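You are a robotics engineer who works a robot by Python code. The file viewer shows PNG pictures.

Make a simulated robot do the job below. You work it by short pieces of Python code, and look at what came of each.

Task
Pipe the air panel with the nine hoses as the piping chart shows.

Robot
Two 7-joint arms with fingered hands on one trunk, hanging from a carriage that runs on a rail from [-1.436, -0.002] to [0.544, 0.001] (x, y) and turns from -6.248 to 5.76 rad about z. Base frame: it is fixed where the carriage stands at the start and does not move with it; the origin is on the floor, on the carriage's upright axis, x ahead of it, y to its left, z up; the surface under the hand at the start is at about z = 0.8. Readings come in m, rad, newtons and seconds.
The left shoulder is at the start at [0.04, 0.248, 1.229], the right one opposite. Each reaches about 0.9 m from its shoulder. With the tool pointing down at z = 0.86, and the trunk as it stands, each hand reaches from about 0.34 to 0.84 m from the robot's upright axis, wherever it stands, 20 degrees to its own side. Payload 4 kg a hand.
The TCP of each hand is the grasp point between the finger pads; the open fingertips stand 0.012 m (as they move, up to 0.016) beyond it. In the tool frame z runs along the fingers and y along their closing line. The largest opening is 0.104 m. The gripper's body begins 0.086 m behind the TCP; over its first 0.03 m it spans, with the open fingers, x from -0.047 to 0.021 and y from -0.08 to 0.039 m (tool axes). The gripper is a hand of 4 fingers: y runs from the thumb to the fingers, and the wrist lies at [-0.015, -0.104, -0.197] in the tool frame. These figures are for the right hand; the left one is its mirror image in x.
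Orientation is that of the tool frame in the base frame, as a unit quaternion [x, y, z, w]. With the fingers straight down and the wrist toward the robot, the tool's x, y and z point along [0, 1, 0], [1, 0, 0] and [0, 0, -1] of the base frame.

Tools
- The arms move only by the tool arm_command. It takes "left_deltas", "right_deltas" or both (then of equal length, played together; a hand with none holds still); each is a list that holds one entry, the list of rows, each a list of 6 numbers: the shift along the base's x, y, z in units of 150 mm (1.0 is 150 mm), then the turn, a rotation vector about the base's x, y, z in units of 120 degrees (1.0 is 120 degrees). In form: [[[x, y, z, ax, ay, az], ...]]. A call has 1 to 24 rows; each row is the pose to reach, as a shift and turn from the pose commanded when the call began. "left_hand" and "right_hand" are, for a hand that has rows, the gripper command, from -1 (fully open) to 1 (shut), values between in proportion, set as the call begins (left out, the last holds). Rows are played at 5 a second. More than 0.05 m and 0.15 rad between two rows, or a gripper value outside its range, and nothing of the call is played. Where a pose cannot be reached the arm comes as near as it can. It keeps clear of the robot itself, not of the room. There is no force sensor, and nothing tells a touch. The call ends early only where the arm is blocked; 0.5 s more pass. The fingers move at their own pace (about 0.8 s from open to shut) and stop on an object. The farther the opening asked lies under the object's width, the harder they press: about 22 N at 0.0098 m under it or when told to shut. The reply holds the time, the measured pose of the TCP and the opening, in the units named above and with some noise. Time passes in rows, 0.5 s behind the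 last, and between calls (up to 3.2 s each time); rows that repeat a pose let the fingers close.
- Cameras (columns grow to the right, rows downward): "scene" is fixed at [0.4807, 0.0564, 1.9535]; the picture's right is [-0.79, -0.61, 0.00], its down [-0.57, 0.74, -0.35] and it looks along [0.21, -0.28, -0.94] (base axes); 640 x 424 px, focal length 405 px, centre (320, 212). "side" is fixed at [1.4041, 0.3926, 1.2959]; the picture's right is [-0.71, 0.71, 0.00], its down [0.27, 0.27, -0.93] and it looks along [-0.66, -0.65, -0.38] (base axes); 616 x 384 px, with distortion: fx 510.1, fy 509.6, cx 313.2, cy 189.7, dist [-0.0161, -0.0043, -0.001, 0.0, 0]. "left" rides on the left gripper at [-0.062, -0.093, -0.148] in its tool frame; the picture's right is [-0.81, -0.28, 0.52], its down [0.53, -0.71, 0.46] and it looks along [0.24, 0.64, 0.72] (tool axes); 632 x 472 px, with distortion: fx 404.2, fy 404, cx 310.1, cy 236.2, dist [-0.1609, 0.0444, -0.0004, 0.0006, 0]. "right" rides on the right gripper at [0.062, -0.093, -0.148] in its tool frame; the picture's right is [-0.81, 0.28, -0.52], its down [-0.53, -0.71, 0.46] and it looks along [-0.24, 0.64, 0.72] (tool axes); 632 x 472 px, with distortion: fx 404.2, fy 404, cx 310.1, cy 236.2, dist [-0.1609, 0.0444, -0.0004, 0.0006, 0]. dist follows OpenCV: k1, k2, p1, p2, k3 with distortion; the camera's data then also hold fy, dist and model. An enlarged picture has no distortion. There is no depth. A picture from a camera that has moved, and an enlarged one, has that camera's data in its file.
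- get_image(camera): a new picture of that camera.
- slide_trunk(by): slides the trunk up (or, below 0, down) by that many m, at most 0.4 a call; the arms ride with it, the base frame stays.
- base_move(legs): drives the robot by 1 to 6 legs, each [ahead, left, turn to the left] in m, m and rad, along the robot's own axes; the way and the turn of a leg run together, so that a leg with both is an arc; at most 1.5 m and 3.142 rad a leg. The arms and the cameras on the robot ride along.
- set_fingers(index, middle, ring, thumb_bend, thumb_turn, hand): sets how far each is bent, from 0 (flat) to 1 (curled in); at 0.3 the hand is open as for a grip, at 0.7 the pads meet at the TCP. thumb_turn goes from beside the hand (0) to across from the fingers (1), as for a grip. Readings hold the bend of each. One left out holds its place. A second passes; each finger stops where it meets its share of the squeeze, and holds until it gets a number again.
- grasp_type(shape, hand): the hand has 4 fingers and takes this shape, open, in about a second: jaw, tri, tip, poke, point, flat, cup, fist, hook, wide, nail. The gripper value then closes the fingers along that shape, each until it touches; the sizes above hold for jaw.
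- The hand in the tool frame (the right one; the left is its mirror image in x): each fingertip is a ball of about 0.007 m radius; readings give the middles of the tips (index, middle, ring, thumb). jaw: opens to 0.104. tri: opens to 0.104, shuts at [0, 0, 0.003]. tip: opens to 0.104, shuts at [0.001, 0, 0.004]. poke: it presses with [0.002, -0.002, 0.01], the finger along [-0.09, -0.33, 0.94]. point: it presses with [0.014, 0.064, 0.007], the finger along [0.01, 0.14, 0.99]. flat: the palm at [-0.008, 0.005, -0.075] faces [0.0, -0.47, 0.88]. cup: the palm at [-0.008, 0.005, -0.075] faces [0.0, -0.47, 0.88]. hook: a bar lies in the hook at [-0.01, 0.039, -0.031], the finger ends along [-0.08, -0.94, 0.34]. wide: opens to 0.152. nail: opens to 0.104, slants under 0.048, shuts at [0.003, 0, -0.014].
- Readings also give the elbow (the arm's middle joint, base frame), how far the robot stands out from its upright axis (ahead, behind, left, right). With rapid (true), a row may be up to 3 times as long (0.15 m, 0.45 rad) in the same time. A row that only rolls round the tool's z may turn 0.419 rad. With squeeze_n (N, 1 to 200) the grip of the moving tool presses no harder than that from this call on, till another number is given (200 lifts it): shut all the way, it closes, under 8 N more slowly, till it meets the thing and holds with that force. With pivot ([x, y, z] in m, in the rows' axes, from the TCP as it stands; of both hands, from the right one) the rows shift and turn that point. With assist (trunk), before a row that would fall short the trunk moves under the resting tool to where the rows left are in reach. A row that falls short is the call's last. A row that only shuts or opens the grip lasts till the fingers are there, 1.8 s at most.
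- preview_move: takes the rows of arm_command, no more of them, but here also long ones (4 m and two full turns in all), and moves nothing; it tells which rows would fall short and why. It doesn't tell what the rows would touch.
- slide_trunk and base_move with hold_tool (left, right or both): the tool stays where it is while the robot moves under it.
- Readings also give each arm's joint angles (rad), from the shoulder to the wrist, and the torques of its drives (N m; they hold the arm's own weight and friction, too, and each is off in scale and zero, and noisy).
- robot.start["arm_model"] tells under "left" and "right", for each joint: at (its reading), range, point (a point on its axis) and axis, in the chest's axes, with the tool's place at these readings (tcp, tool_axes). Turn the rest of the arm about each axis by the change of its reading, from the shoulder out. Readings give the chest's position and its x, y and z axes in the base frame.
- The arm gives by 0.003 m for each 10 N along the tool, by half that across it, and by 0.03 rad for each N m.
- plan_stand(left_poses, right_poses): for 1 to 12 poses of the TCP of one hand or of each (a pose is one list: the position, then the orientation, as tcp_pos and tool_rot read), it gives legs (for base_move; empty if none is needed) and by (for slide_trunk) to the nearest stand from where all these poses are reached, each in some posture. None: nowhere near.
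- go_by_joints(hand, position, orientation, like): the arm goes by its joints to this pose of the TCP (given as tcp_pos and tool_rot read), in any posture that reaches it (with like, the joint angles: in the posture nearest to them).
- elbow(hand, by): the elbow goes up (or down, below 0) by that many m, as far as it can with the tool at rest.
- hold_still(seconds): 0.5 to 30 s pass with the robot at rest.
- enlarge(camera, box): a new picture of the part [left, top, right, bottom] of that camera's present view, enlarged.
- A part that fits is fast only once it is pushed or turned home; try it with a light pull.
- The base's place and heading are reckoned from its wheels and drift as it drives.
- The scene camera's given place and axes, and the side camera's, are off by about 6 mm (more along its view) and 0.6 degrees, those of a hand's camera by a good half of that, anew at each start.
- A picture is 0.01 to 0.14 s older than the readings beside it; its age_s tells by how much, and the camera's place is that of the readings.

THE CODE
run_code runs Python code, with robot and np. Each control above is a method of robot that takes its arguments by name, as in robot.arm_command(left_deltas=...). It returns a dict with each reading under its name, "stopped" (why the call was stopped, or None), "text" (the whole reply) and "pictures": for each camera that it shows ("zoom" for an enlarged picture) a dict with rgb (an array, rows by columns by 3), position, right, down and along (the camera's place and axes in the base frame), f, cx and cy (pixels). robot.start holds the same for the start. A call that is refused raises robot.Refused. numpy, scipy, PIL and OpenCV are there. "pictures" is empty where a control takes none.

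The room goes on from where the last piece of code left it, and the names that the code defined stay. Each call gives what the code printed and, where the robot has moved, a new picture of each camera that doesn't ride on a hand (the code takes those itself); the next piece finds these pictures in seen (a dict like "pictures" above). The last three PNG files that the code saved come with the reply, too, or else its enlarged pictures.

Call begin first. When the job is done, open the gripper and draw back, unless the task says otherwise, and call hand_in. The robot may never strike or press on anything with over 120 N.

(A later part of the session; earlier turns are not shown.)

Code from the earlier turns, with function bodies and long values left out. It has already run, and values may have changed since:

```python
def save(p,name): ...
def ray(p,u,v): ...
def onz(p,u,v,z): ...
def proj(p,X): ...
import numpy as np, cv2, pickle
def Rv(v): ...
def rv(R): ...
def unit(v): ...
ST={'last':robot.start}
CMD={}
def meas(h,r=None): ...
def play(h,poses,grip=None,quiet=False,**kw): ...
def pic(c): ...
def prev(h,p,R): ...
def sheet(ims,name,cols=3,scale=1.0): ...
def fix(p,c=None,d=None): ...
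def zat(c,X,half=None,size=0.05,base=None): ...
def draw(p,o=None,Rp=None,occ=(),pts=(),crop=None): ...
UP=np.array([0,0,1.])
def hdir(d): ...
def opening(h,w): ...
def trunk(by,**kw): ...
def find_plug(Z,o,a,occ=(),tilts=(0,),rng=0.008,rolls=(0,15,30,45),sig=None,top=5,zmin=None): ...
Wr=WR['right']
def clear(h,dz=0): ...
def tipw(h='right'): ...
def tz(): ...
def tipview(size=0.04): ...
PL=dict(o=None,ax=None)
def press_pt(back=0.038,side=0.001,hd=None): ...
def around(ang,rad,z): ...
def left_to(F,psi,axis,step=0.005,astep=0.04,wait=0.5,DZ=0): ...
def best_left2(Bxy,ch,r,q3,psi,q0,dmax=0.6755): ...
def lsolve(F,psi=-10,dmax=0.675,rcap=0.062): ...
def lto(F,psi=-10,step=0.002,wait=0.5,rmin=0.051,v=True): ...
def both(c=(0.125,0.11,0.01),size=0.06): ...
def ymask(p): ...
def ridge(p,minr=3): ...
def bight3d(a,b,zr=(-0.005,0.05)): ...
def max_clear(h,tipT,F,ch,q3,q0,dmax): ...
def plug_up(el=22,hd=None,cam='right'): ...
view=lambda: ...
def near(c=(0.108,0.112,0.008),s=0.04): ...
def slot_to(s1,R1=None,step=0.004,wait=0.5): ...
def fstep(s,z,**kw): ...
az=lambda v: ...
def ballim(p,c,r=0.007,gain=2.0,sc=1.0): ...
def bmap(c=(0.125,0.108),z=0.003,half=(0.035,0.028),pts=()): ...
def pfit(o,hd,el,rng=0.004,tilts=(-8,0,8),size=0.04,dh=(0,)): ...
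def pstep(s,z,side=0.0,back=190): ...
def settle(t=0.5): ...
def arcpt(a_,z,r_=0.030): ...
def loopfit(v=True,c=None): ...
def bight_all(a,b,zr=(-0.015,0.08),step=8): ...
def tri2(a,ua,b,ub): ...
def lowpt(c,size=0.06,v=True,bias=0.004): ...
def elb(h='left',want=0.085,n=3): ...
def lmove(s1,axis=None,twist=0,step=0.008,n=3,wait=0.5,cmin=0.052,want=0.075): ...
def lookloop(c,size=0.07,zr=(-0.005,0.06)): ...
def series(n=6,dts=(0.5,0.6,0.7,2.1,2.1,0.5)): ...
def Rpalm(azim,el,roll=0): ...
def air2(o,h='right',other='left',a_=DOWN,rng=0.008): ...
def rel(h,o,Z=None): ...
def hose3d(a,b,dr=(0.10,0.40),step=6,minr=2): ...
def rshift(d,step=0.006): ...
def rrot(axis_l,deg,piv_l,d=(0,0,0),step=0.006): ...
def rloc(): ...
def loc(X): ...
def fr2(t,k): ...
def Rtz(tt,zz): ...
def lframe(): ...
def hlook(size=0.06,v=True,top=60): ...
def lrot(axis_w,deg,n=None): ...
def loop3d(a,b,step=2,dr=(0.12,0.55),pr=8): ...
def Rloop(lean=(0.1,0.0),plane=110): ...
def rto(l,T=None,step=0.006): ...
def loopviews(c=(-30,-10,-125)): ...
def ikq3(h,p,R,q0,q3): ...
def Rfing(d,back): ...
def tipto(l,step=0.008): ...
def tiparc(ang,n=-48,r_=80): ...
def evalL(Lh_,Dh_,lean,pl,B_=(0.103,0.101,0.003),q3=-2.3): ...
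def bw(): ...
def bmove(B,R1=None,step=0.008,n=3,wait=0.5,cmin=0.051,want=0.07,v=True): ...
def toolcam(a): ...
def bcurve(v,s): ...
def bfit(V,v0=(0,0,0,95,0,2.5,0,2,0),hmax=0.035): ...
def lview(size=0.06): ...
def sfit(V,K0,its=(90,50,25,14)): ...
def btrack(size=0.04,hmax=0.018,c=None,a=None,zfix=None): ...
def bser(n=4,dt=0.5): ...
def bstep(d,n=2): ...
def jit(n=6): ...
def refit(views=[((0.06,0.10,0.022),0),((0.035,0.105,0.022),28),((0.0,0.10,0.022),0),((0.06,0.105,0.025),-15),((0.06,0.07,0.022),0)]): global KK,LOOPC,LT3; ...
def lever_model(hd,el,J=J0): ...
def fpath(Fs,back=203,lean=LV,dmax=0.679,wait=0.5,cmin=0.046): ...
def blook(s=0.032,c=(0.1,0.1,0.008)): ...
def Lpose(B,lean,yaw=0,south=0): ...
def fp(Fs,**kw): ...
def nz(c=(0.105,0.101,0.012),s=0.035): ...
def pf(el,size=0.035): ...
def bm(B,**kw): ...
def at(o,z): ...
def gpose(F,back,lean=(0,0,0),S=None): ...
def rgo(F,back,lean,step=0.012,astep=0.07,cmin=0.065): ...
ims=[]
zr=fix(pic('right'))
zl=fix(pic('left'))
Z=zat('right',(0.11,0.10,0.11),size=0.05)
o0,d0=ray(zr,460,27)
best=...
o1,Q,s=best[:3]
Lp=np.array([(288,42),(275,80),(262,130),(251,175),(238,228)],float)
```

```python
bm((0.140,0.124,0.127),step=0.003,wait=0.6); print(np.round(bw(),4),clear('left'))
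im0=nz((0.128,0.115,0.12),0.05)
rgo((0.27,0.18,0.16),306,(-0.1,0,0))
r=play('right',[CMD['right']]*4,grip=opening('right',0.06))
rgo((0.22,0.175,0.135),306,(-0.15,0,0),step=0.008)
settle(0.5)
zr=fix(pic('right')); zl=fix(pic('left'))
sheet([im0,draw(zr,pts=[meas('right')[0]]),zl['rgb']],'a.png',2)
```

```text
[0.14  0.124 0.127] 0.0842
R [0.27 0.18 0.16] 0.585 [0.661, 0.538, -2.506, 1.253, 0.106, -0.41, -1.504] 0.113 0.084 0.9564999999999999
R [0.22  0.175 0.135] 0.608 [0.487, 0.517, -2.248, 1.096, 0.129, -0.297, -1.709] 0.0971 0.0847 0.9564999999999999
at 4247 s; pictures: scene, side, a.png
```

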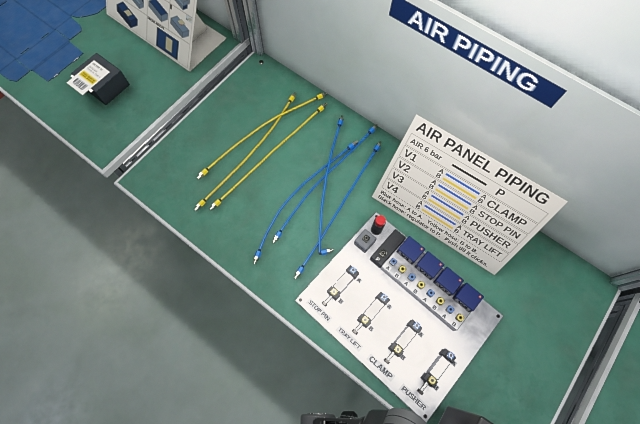

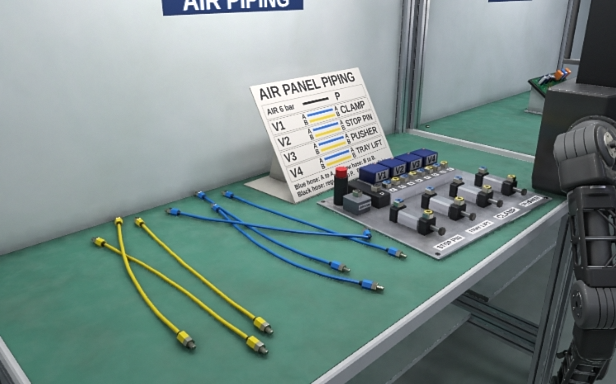

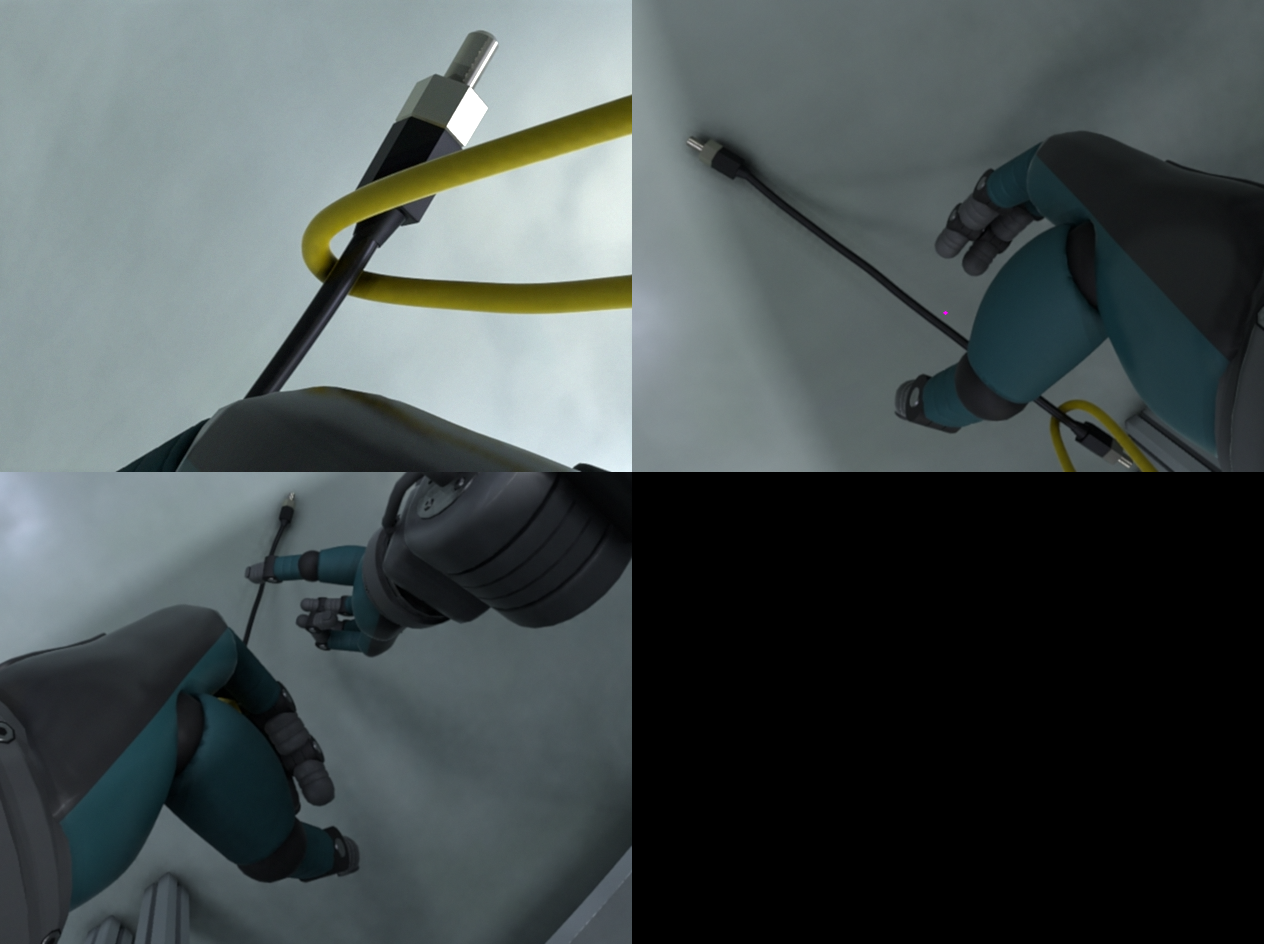

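```python
from scipy.optimize import least_squares
from scipy import ndimage as ndi
def dark_pts(p,X,half=12,wmm=0.006):
    g=p['rgb'].astype(float); uv=proj(p,X); out=[]
    for i in range(1,len(X)-1):
        t=unit(uv[i+1]-uv[i-1]); n=np.array([-t[1],t[0]]); s=np.arange(-half-8,half+8.01,0.25); q=uv[i]+s[:,None]*n
        if q[:,0].min()<1 or q[:,1].min()<1 or q[:,0].max()>g.shape[1]-2 or q[:,1].max()>g.shape[0]-2: continue
        v=ndi.map_coordinates(g[...,1],[q[:,1],q[:,0]],order=1); w=wmm*p['f']/np.linalg.norm(X[i]-p['position']); k=int(round(w/0.25/2))
        sc=np.array([min(v[max(0,j-k-12):j-k-5].mean(),v[j+k+6:j+k+13].mean())-v[j-k+2:j+k-1].mean() if j-k-8>0 and j+k+9<len(v) else -99 for j in range(len(v))])
        j=sc.argmax()
        if sc[j]<28: continue
        lo=v[j-k+2:j+k-1].mean(); a_=(v[max(0,j-k-12):j-k-5].mean()+lo)/2; b_=(v[j+k+6:j+k+13].mean()+lo)/2
        l_=j-k+3
        while l_>0 and v[l_]<a_: l_-=1
        r_=j+k-3
        while r_<len(v)-1 and v[r_]<b_: r_+=1
        out.append(np.r_[uv[i]+n*(s[l_]+s[r_])/2,i,(s[r_]-s[l_])/w])
    return np.array(out)
Hh=hdir(36); Hn=hdir(126); HO_=np.array([0.125,0.116,0])
def curve(c,t): t=np.asarray(t); u=t/0.2; return HO_+t[:,None]*Hh+np.polyval(c[:3],u)[:,None]*Hn+np.polyval(c[3:],u)[:,None]*UP
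def fitcurve(views,c0,half=12,v=True):
    tt=np.linspace(0.0,0.215,44); c=np.array(c0,float)
    for it in range(2):
        obs=[(p,dark_pts(p,curve(c,tt),half if it==0 else 5)) for p in views]
        def res(c_):
            X=curve(c_,np.linspace(-0.03,0.25,141)); R_=[]
            for p,D in obs:
                if not len(D): continue
                uv=proj(p,X)
                for d in D:
                    i=np.clip(np.linalg.norm(uv-d[:2],axis=1).argmin(),1,len(uv)-2); t=unit(uv[i+1]-uv[i-1]); R_.append((d[0]-uv[i,0])*-t[1]+(d[1]-uv[i,1])*t[0])
            return np.r_[R_,(c_-np.array(c0))/0.03]
        r_=least_squares(res,c,loss='soft_l1',x_scale=0.01); c=r_.x
    if v: print('n',[len(D) for p,D in obs],'rms',np.round(np.sqrt(np.mean(r_.fun**2)),2))
    return c,obs
rgo((0.235,0.155,0.135),306,(-0.15,0,0),step=0.008); settle(0.5); zr2=fix(pic('right'))
rgo((0.205,0.19,0.135),306,(-0.15,0,0),step=0.008); settle(0.5); zr3=fix(pic('right')); zl3=fix(pic('left'))
c0=[0,0,0.0,0.0,0.03,-0.137,0.122]
cc,obs=fitcurve([zr,zr2,zr3,zl,zl3],c0)
print(np.round(cc,4)); print(np.round(curve(cc,[0,0.04,0.06,0.07,0.08,0.1,0.15,0.2]),4))
ims=[]
for p_,D in obs[:4]:
    im=p_['rgb'].copy()
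    for d in D: cv2.circle(im,(int(d[0]),int(d[1])),1,(0,255,0),1)
    for q in proj(p_,curve(cc,np.linspace(0,0.22,12))): cv2.circle(im,(int(q[0]),int(q[1])),3,(255,0,0),1)
    ims.append(im)
sheet(ims,'a.png',2)
```

```text
R [0.235 0.155 0.135] 0.608 [0.471, 0.534, -2.262, 1.108, 0.127, -0.304, -1.709] 0.0947 0.0846 0.9564999999999999
R [0.205 0.19  0.135] 0.613 [0.504, 0.485, -2.255, 1.075, 0.145, -0.284, -1.709] 0.0976 0.0846 0.9564999999999999
n [32, 32, 30, 22, 20] rms 0.91
[ 0.0024 -0.0068  0.0091  0.0073  0.0155 -0.1277  0.1255]
[[0.1196 0.1234 0.1255]
 [0.1527 0.1459 0.1006]
 [0.1692 0.1572 0.0888]
 [0.1775 0.1628 0.083 ]
 [0.1857 0.1685 0.0774]
 [0.2022 0.1799 0.0664]
 [0.2432 0.2085 0.0415]
 [0.284  0.2374 0.0206]]
at 4252 s; pictures: scene, side, a.png
```

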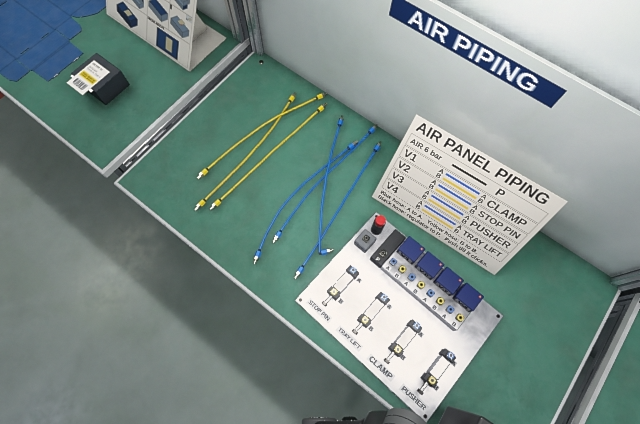

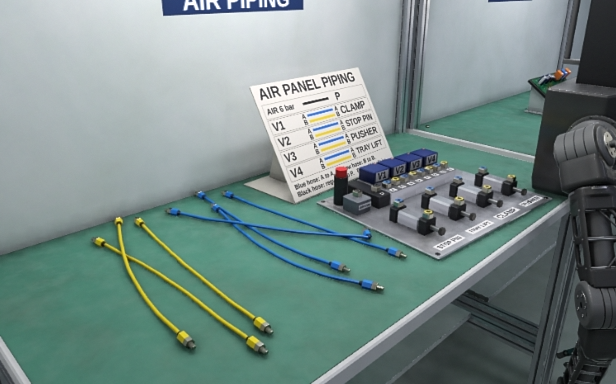

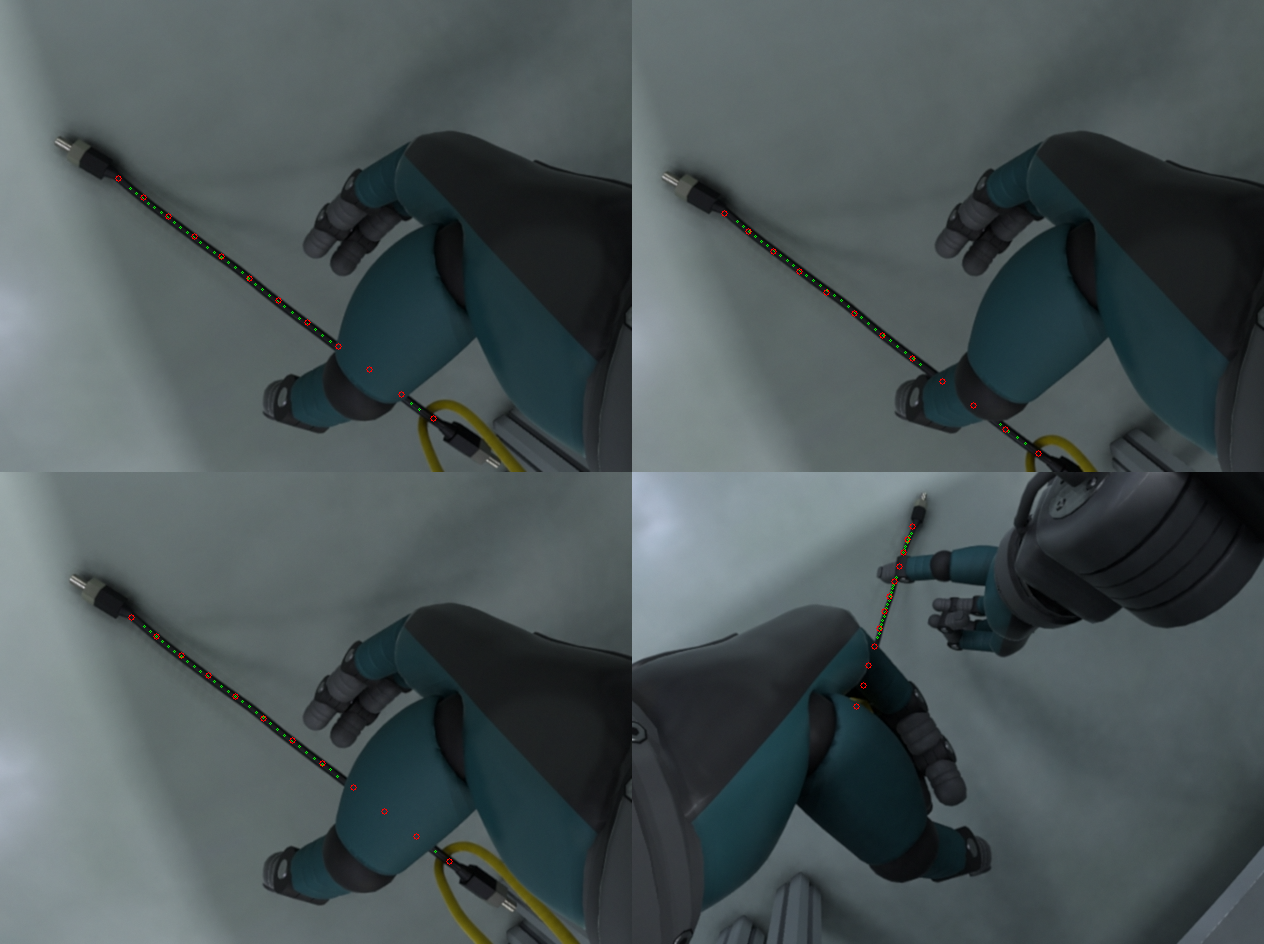

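```python
Fg=curve(cc,[0.072])[0]; tg=unit(np.diff(curve(cc,[0.067,0.077]),axis=0)[0])
for k in (0.15,0.25,0.3,0.35,0.4):
    p,R,d=gpose(Fg,304.5,-k*hdir(30)); print(k,round(d,4),np.round(R.T@tg,2),np.round(p+R@Wr,3))
LG=-0.3*hdir(30); p,R,d=gpose(Fg,304.5,LG)
Fg2=Fg+R[:,2]*0.001
rgo(Fg2-R[:,2]*0.02+UP*0.025,304.5,LG,step=0.008)
rgo(Fg2-R[:,2]*0.018,304.5,LG,step=0.005); settle(0.5)
zr4=fix(pic('right')); zl4=fix(pic('left'))
cc2,obs=fitcurve([zr4,zl4,zr2,zr3],cc,half=6); print(np.round(curve(cc2,[0.072]),4))
p,R=meas('right'); print(np.round((curve(cc2,[0.06,0.072,0.084])-p)@R*1000,1))
ims=[]
for p_,D in obs[:2]:
    im=p_['rgb'].copy()
    for q in proj(p_,curve(cc,np.linspace(0,0.22,12))): cv2.circle(im,(int(q[0]),int(q[1])),3,(255,0,0),1)
    ims.append(im)
sheet(ims,'a.png',2)
```

```text
0.15 0.663 [0.95 0.22 0.23] [0.222 0.154 0.301]
0.25 0.6686 [0.97 0.17 0.15] [0.24  0.165 0.297]
0.3 0.6723 [0.98 0.14 0.12] [0.248 0.17  0.295]
0.35 0.6764 [0.99 0.11 0.08] [0.256 0.175 0.292]
0.4 0.6809 [1.   0.09 0.04] [0.264 0.18  0.288]
R [0.19  0.158 0.121] 0.632 [0.546, 0.361, -2.489, 0.929, 0.349, 0.033, -1.653] 0.0998 0.0847 0.9564999999999999
R [0.189 0.158 0.095] 0.659 [0.454, 0.251, -2.55, 0.675, 0.368, 0.166, -1.583] 0.0873 0.0846 0.9564999999999999
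n [33, 21, 32, 31] rms 1.36
[[0.1785 0.1649 0.0747]]
[[-11.2   0.3  21.4]
 [  2.4   2.3  23.1]
 [ 15.9   4.2  24.6]]
at 4257 s; pictures: scene, side, a.png
```

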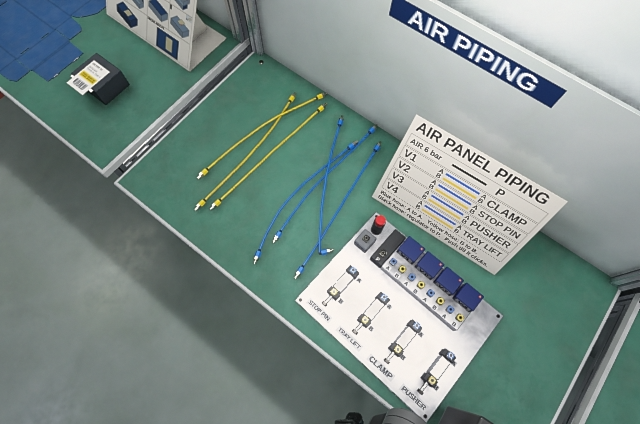

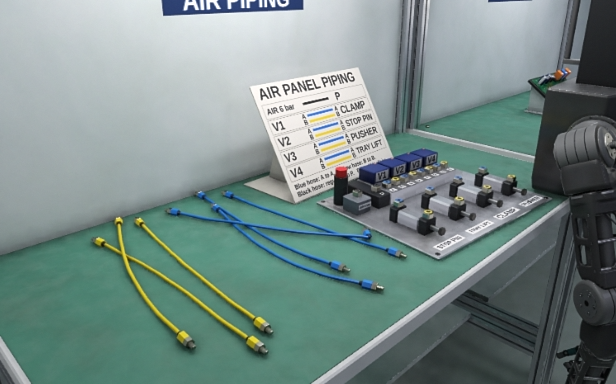

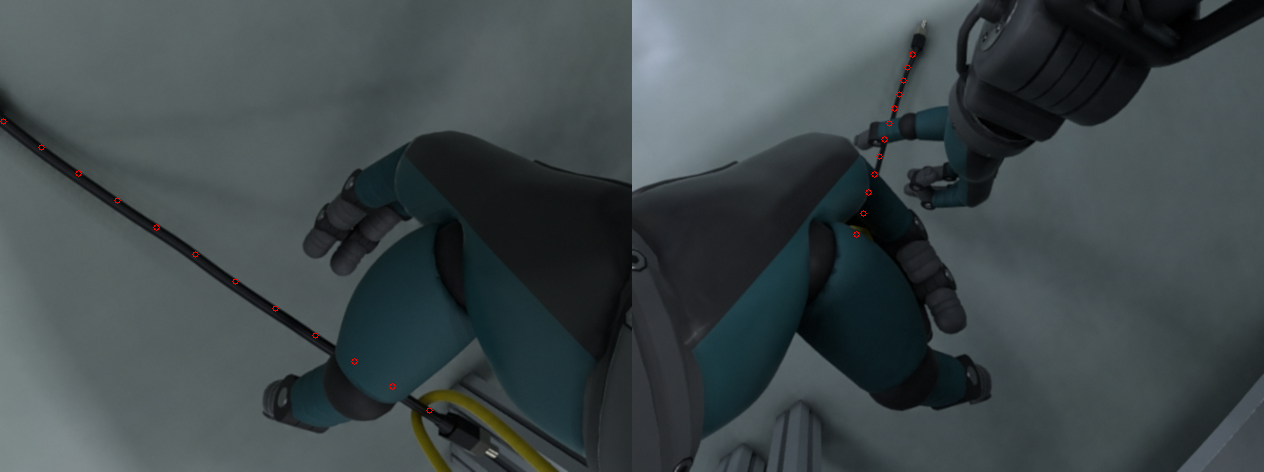

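```python
def width_at(X,tgt,size=0.012):
    Z=zat('right',X,size=size); g=Z['rgb'].astype(float)[...,1]; W=[];C=[]
    for s in np.linspace(-0.004,0.004,9):
        a_,b_=proj(Z,np.array([X+tgt*s,X+tgt*(s+0.001)])); t=unit(b_-a_); n=np.array([-t[1],t[0]]); ss=np.arange(-190,190,0.5); q=a_+ss[:,None]*n
        v=ndi.gaussian_filter1d(ndi.map_coordinates(g,[q[:,1],q[:,0]],order=1,mode='nearest'),2); dv=np.gradient(v); i0=dv.argmin(); i1=dv.argmax()
        W.append(ss[i1]-ss[i0]); C.append(a_+n*(ss[i1]+ss[i0])/2)
    w=np.median(W); o,d=ray(Z,*C[4]); D=0.006*Z['f']/w
    return o+unit(d)*D,w,D,np.linalg.norm(X-o),Z
ims=[]
for t in (0.075,0.10,0.14,0.20):
    X=curve(cc2,[t])[0]; tg_=unit(np.diff(curve(cc2,[t-0.005,t+0.005]),axis=0)[0])
    P_,w,D,D0,Z=width_at(X,tg_); print(t,np.round(X,4),np.round(P_,4),w,round(D,4),round(D0,4)); ims.append(Z['rgb']*1.3)
Z=zat('right',(0.10,0.11,0.135),size=0.035)
sheet([np.clip(i,0,255) for i in ims[:3]]+[Z['rgb']],'a.png',2)
```

```text
0.075 [0.1809 0.1666 0.073 ] [0.181  0.1677 0.074 ] 70.5 0.1996 0.2007
0.1 [0.2015 0.1808 0.0595] [0.2009 0.1816 0.0595] 71.0 0.1992 0.199
0.14 [0.2345 0.2035 0.0404] [0.2361 0.2046 0.0477] 69.0 0.1948 0.2023
0.2 [0.2838 0.2377 0.0191] [0.2839 0.2352 0.0538] 63.5 0.1822 0.2169
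at 4257 s; pictures: a.png
```

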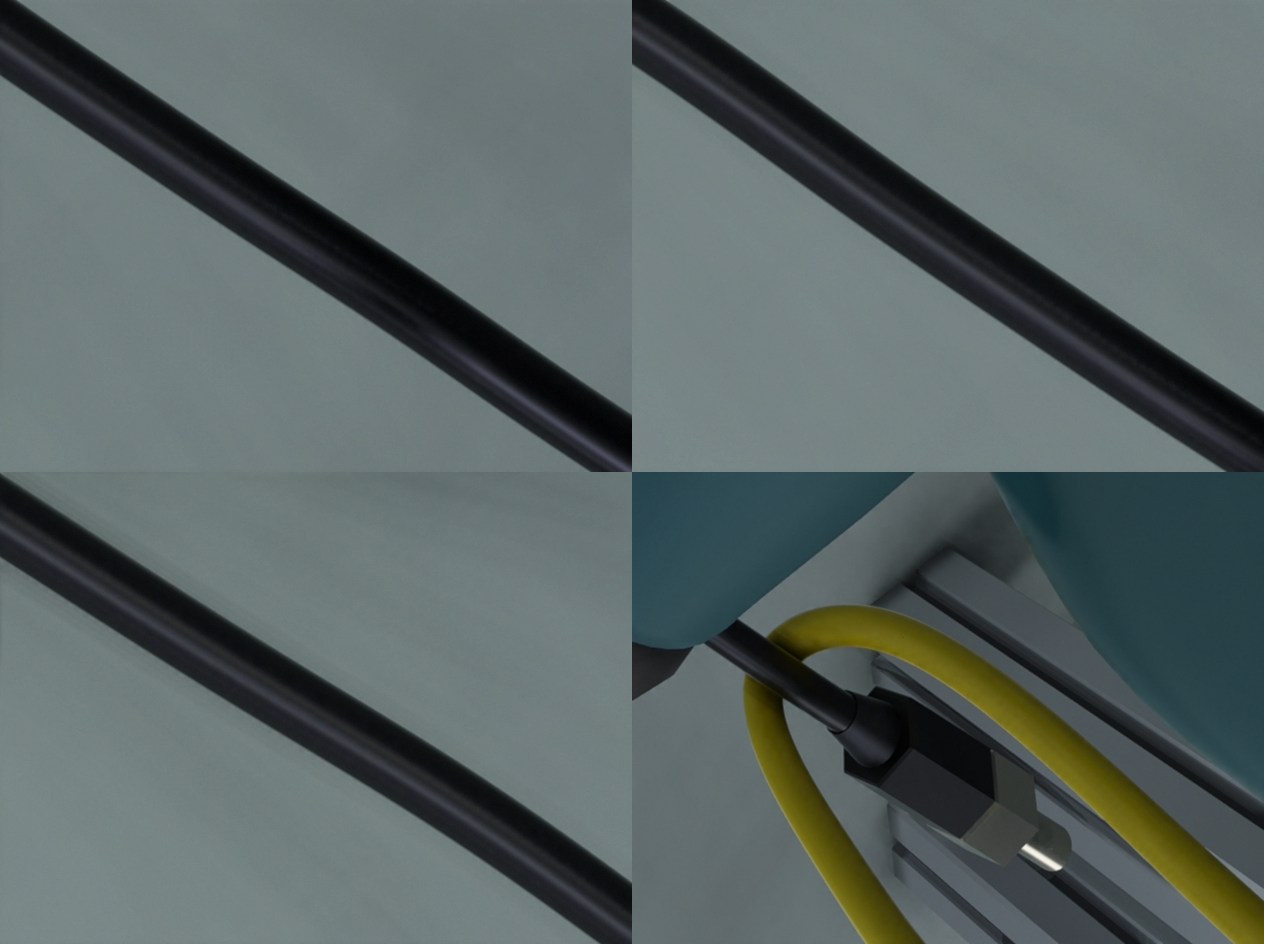

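```python
def width_at(X,tgt,size=0.012,h='right',dia=0.006):
    Z=zat(h,X,size=size); g=Z['rgb'].astype(float)[...,1]; W=[];C=[]
    for s in np.linspace(-0.004,0.004,9):
        a_,b_=proj(Z,np.array([X+tgt*s,X+tgt*(s+0.001)])); t=unit(b_-a_); n=np.array([-t[1],t[0]]); ss=np.arange(-190,190,0.25); q=a_+ss[:,None]*n
        v=ndi.gaussian_filter1d(ndi.map_coordinates(g,[q[:,1],q[:,0]],order=1,mode='nearest'),4); dv=np.gradient(v); i0=dv.argmin(); i1=dv.argmax()
        o,d0=ray(Z,*q[i0]); _,d1=ray(Z,*q[i1]); d0=unit(d0); d1=unit(d1); m=unit(d0+d1); nn=unit(np.cross(m,tgt))
        W.append(dia/abs((d1-d0)@nn)); C.append(m)
    D=np.median(W); return o+C[4]*D,D,np.linalg.norm(X-o),Z
for t in (0.0,0.075,0.10,0.14,0.20):
    X=curve(cc2,[t])[0]; tg_=unit(np.diff(curve(cc2,[t-0.005,t+0.005]),axis=0)[0])
    P_,D,D0,Z=width_at(X,tg_); print(t,np.round(X,4),np.round(curve(cc,[t])[0],4),np.round(P_,4),round(D,4),round(D0,4))
Z=zat('right',(0.10,0.11,0.135),size=0.035); o0,d0=ray(Z,380,365); best=None
for t in (0.20,0.215,0.23):
    a1=hdir(216)*np.cos(0.42)+UP*np.sin(0.42)
    r_=find_plug(Z,o0+unit(d0)*t,a1,(),tilts=(-6,0,6),rng=0.006,top=3,sig=[0.01]*3+[0.15]*3)
    if best is None or r_[2]>best[2]: best=r_
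o1,Q,s=best[:3]; J=o1-Q[:,2]*0.033; print(np.round(o1,4),az(Q[:,2]),np.degrees(np.arcsin(Q[2,2])),s,'joint',np.round(J,4),'t',(J-HO_)@Hh, np.round(curve(cc,[(J-HO_)@Hh]),4),np.round(curve(cc2,[(J-HO_)@Hh]),4))
save(draw(Z,o1,Q),'a.png')
```

```text
0.0 [0.119  0.1243 0.1184] [0.1196 0.1234 0.1255] [0.1159 0.1235 0.1165] 0.2291 0.2255
0.075 [0.1809 0.1666 0.073 ] [0.1816 0.1657 0.0802] [0.176  0.1653 0.0664] 0.209 0.2007
0.1 [0.2015 0.1808 0.0595] [0.2022 0.1799 0.0664] [0.1968 0.1799 0.0512] 0.2086 0.199
0.14 [0.2345 0.2035 0.0404] [0.235  0.2028 0.0462] [0.2305 0.2032 0.0277] 0.2156 0.2023
0.2 [0.2838 0.2377 0.0191] [0.284  0.2374 0.0206] [0.2827 0.2401 0.0032] 0.233 0.2169
[0.0935 0.1051 0.1425] -143.9 22.576141209624534 0.565204956788449 joint [0.1181 0.1231 0.1299] t -0.0013916513776300729 [[0.1185 0.1226 0.1264]] [[0.1178 0.1235 0.1193]]
Traceback (most recent call last):
  File "code482", line 18, in <module>
    save(draw(Z,o1,Q),'a.png')
    ~~~~^^^^^^^^^^^^^^^^^^^^^^
  File "code1", line 7, in save
    Image.fromarray(p['rgb'].astype(np.uint8)).save(name)
                    ~^^^^^^^
IndexError: only integers, slices (`:`), ellipsis (`...`), numpy.newaxis (`None`) and integer or boolean arrays are valid indices
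at 4257 s; pictures: 6290_zoom.png, 6292_zoom.png, 6294_zoom.png
```

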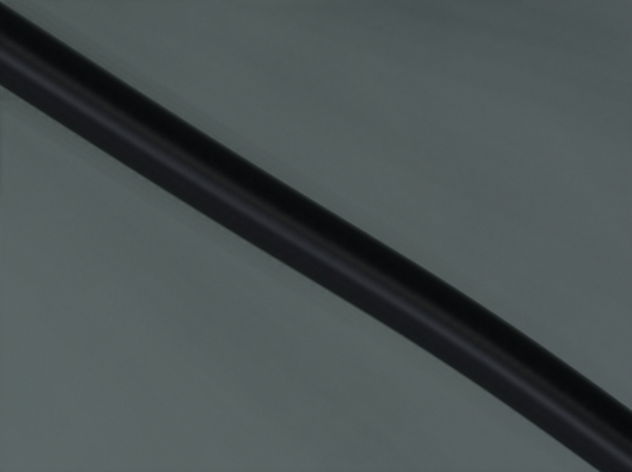

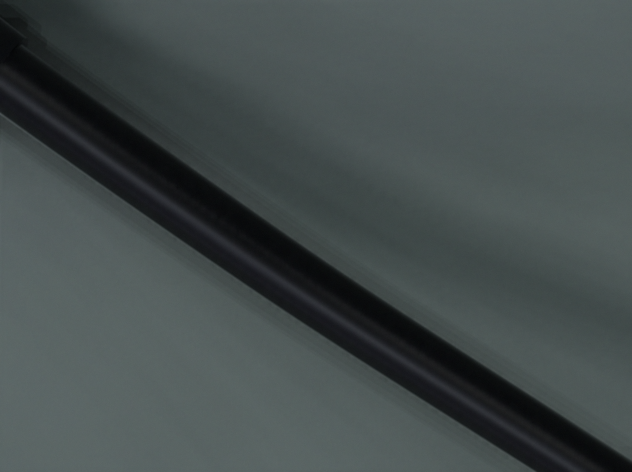

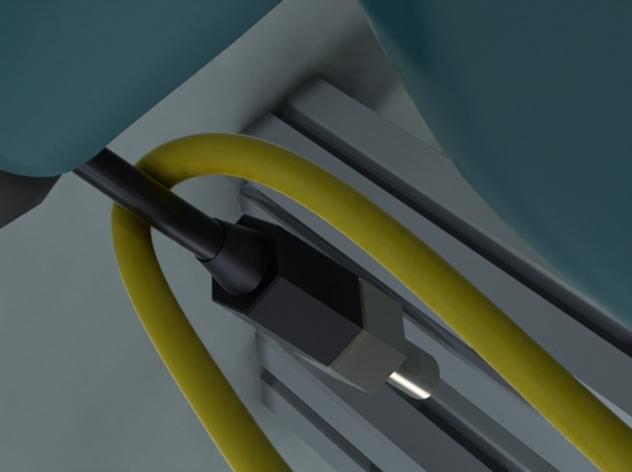

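```python
Fg=curve(cc2,[0.058])[0]; LG=-0.27*hdir(30); p,R,d=gpose(Fg,304.5,LG); Fg2=Fg+R[:,2]*0.002; print(Fg2,gpose(Fg2,304.5,LG)[2])
rgo(Fg2-R[:,2]*0.012,304.5,LG,step=0.004)
r=play('right',[CMD['right']]*4,grip=opening('right',0.035))
rgo(Fg2,304.5,LG,step=0.003); settle(0.5)
p,R=meas('right')
P_,D,D0,Z=width_at(p+R[:,0]*0.012,R[:,0]); print(np.round((P_-p)@R*1000,1),D,D0)
r=play('right',[CMD['right']]*5,grip=opening('right',0.02)); print(r['right_opening'],r['right_fingertips'])
p,R=meas('right'); Z=zat('right',p,size=0.035); zl=zat('left',p,size=0.05)
sheet([np.clip(draw(Z,pts=[p])*1.4,0,255),np.clip(draw(zl,pts=[p])*1.4,0,255)],'a.png',2)
```

```text
[0.1658 0.1576 0.0813] 0.6706880391072164
R [0.173 0.154 0.09 ] 0.661 [0.438, 0.208, -2.567, 0.646, 0.37, 0.147, -1.55] 0.085 0.0846 0.9564999999999999
R [0.166 0.158 0.081] 0.671 [0.386, 0.155, -2.58, 0.508, 0.271, 0.208, -1.421] 0.0782 0.0846 0.9564999999999999
[9.8 6.4 4.8] 0.18545982778364783 0.17766162289591156
0.0195 [[0.0087, 0.0181, 0.0041], [-0.0085, 0.0167, 0.004], [-0.0254, -0.0067, -0.0555], [-0.0001, -0.0176, 0.0032]]
at 4265 s; pictures: scene, side, a.png
```

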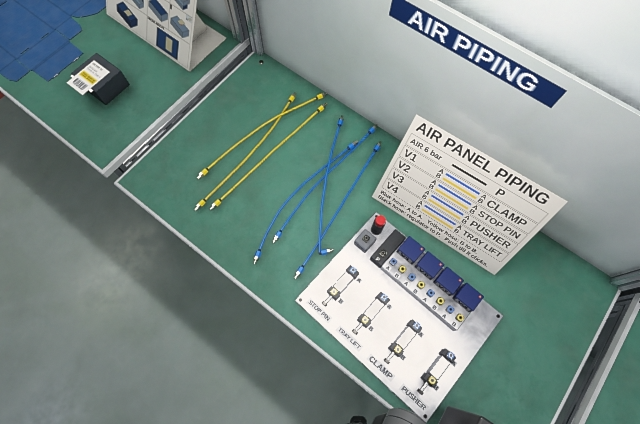

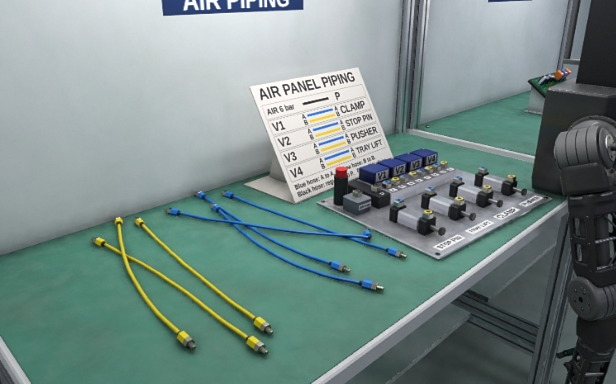

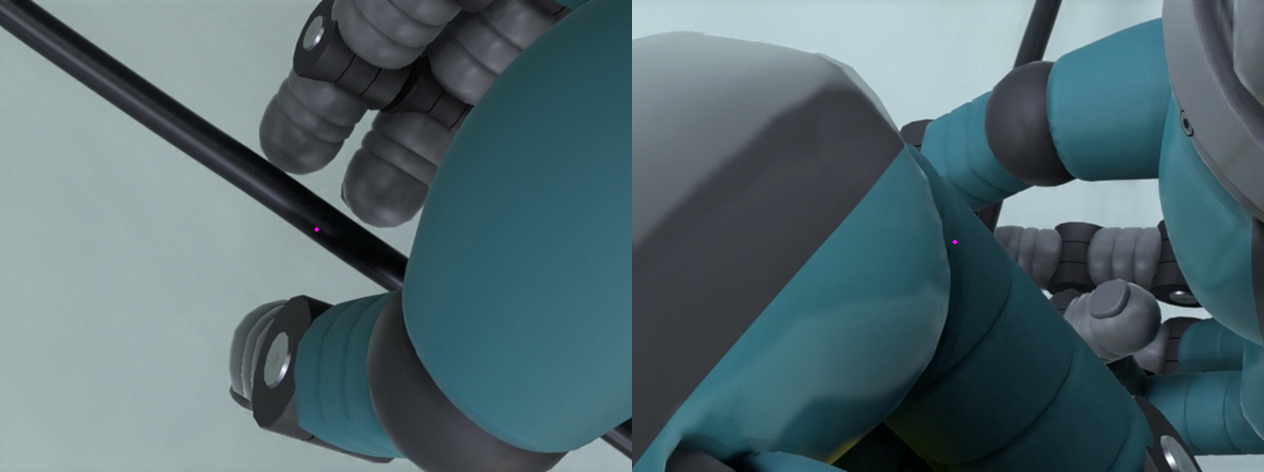

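```python
zr5=Z
o1_,d1_=ray(zl,1033-632,30); _,d2_=ray(zl,988-632,218); nL=unit(np.cross(d1_,d2_))
o,d=ray(Z,320,217); tt=((o1_-o)@nL)/(d@nL); print('by planes',np.round((o+d*tt-p)@R*1000,1))
p0,R0=CMD['right']; Fg3=p0+R0[:,2]*0.0035+R0[:,1]*0.003; print(gpose(Fg3,304.5,LG)[2])
rgo(Fg3,304.5,LG,step=0.002); settle(0.5)
ims=[]
for w in (0.02,0.014,0.009):
    r=play('right',[CMD['right']]*4,grip=opening('right',w)); print(r['right_opening'],r['right_fingertips'])
    p,R=meas('right'); P_,D,D0,Z_=width_at(p+R[:,0]*0.02,R[:,0]); print(np.round((P_-p)@R*1000,1),D,D0)
    Z=zat('right',p,size=0.035); ims.append(np.clip(draw(Z,pts=[p])*1.4,0,255))
sheet(ims+[pic('right')['rgb']],'a.png',2)
```

```text
by planes [  7.3  -8.9 -17.2]
0.674963115223385
R [0.165 0.157 0.077] 0.675 [0.34, 0.126, -2.58, 0.414, 0.236, 0.248, -1.377] 0.0699 0.0846 0.9564999999999999
0.0196 [[0.0087, 0.0181, 0.0041], [-0.0085, 0.0167, 0.004], [-0.0254, -0.0067, -0.0555], [-0.0001, -0.0176, 0.0032]]
[19.2  2.4  2.3] 0.17951044522211768 0.17621523032945988
0.014 [[0.0096, 0.0153, 0.0035], [-0.0093, 0.015, 0.0035], [-0.0252, -0.007, -0.0563], [-0.0002, -0.0148, 0.0037]]
[19.2  2.7  1.9] 0.17936920234170245 0.17621523032945988
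0.0089 [[0.0078, 0.0113, 0.0038], [-0.0085, 0.0118, 0.0037], [-0.0252, -0.007, -0.0563], [0.0002, -0.0129, 0.0024]]
[19.2  2.2  2.4] 0.17953236363758665 0.17624218513400808
at 4270 s; pictures: scene, side, a.png
```

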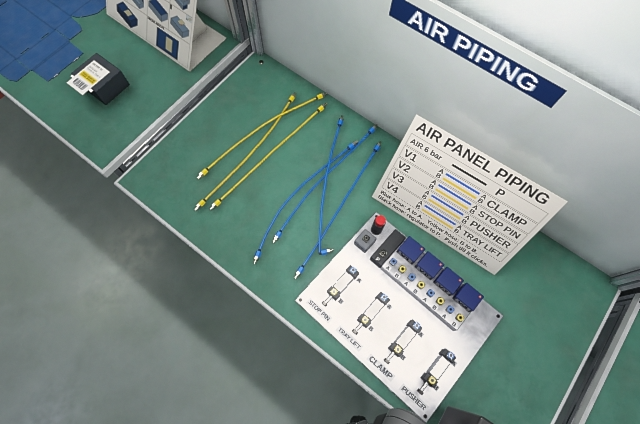

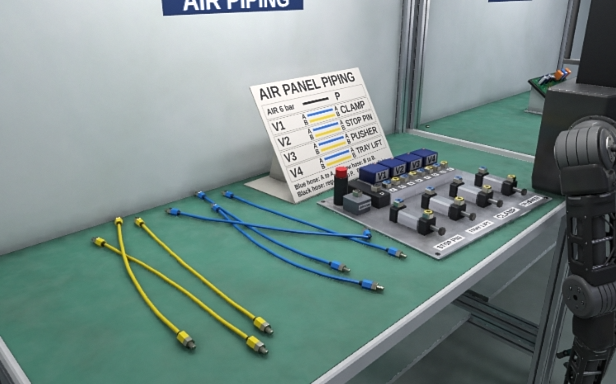

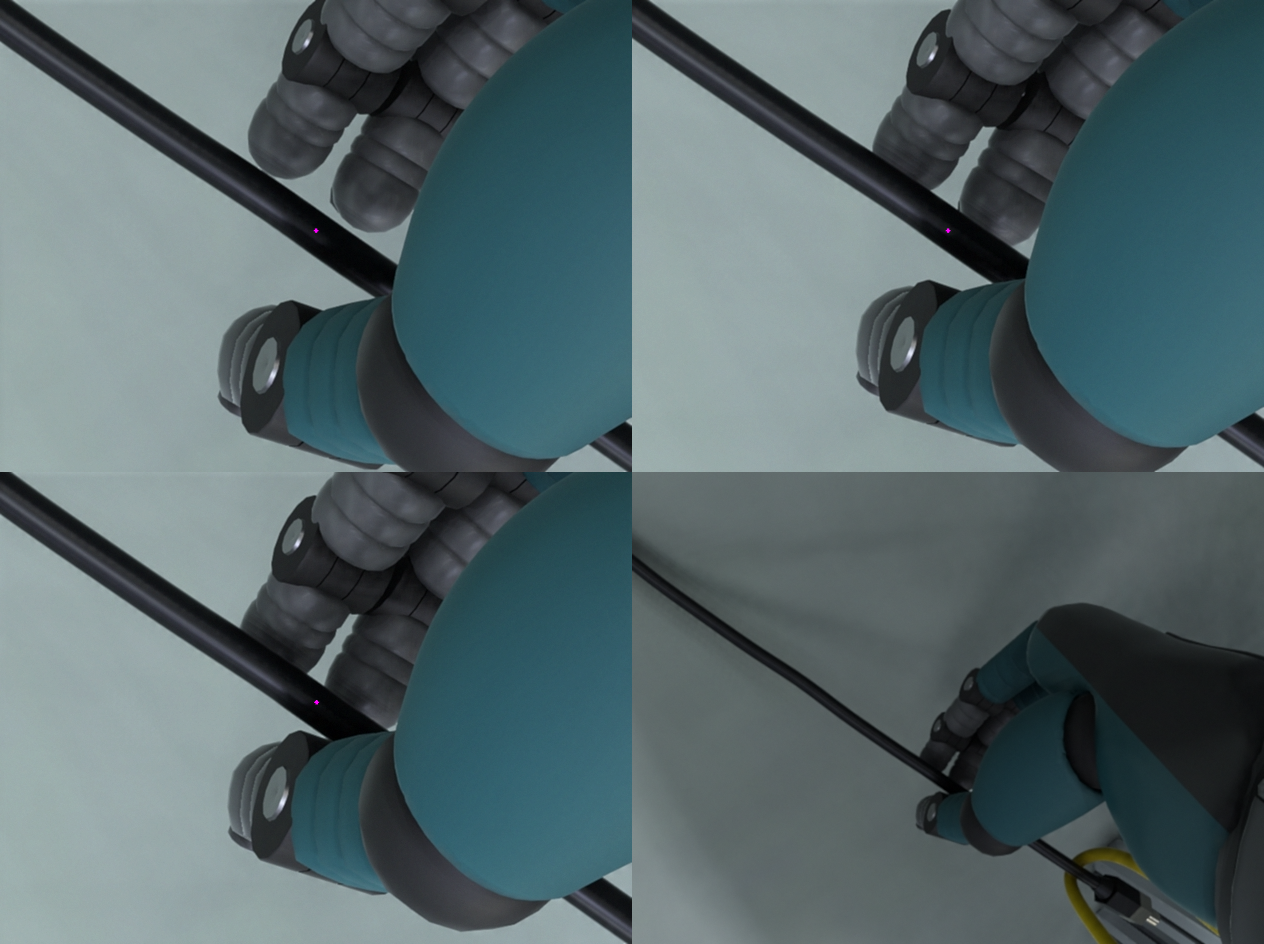

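```python
ims=[]
for w in (0.005,0.001):
    r=play('right',[CMD['right']]*5,grip=opening('right',w),squeeze_n=12); print(r['right_opening'],r['right_fingertips'])
    p,R=meas('right'); Z=zat('right',p,size=0.035); ims.append(np.clip(draw(Z,pts=[p])*1.4,0,255)); ims.append(pic('right')['rgb'])
sheet(ims,'a.png',2)
```

```text
0.0043 [[0.0079, 0.0091, 0.0038], [-0.009, 0.0097, 0.0037], [-0.0252, -0.007, -0.0563], [0.0007, -0.0092, 0.0031]]
0.0002 [[0.01, 0.0023, 0.0043], [-0.0067, -0.0001, 0.0032], [-0.0245, -0.0073, -0.0615], [0.0006, -0.0034, 0.0047]]
at 4273 s; pictures: scene, side, a.png
```

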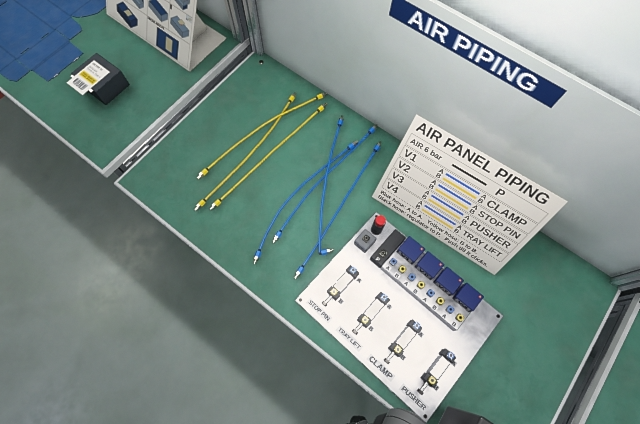

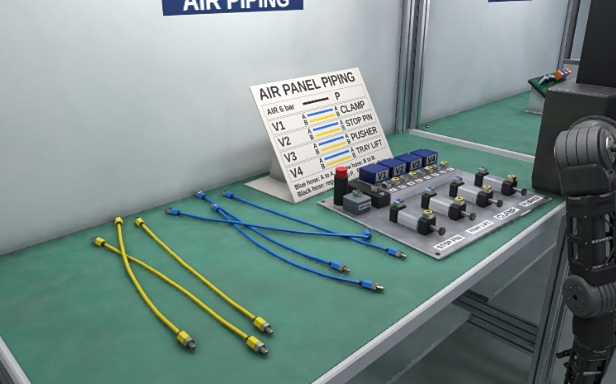

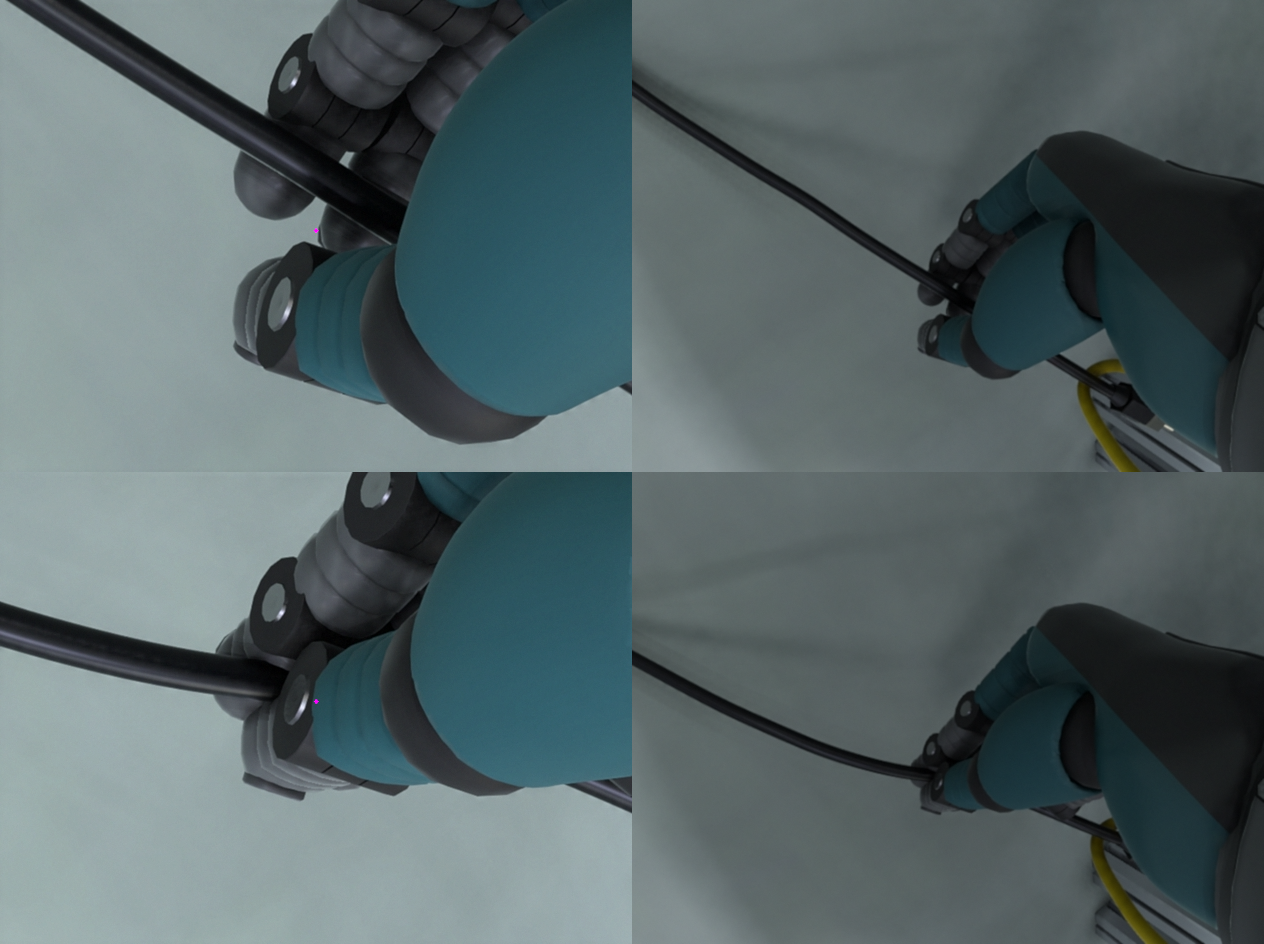

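```python
ims=[]
for i,b in enumerate((0.03,0.04,0.04,0.06,0.07,0.064)):
    trunk(b); print(tz(),np.round(meas('right')[0],3),np.round(meas('left')[0],3),ST['last']['right_opening'],ST['last']['right_fingertips'][0],clear('right'),clear('left'))
    if ST['last']['stopped']: break
    if i in (1,3,5): ims.append(pic('right')['rgb'])
ims.append(pic('left')['rgb'])
sheet(ims,'a.png',2)
```

```text
0.9864999999999999 [0.165 0.157 0.109] [0.127 0.093 0.345] 0.0002 [0.01, 0.0023, 0.0043] 0.0781 0.1004
1.0265 [0.166 0.158 0.148] [0.126 0.094 0.386] 0.0002 [0.01, 0.0023, 0.0043] 0.0882 0.123
1.0665 [0.166 0.158 0.188] [0.127 0.094 0.425] 0.0002 [0.01, 0.0023, 0.0043] 0.0974 0.1456
1.1265 [0.166 0.159 0.248] [0.128 0.094 0.485] 0.0002 [0.01, 0.0023, 0.0043] 0.1131 0.1777
1.1965 [0.165 0.157 0.317] [0.127 0.094 0.556] 0.0002 [0.01, 0.0023, 0.0043] 0.1432 0.2184
1.2605 [0.166 0.157 0.382] [0.125 0.094 0.62 ] 0.0002 [0.01, 0.0023, 0.0043] 0.1867 0.2614
at 4285 s; pictures: scene, side, a.png
```

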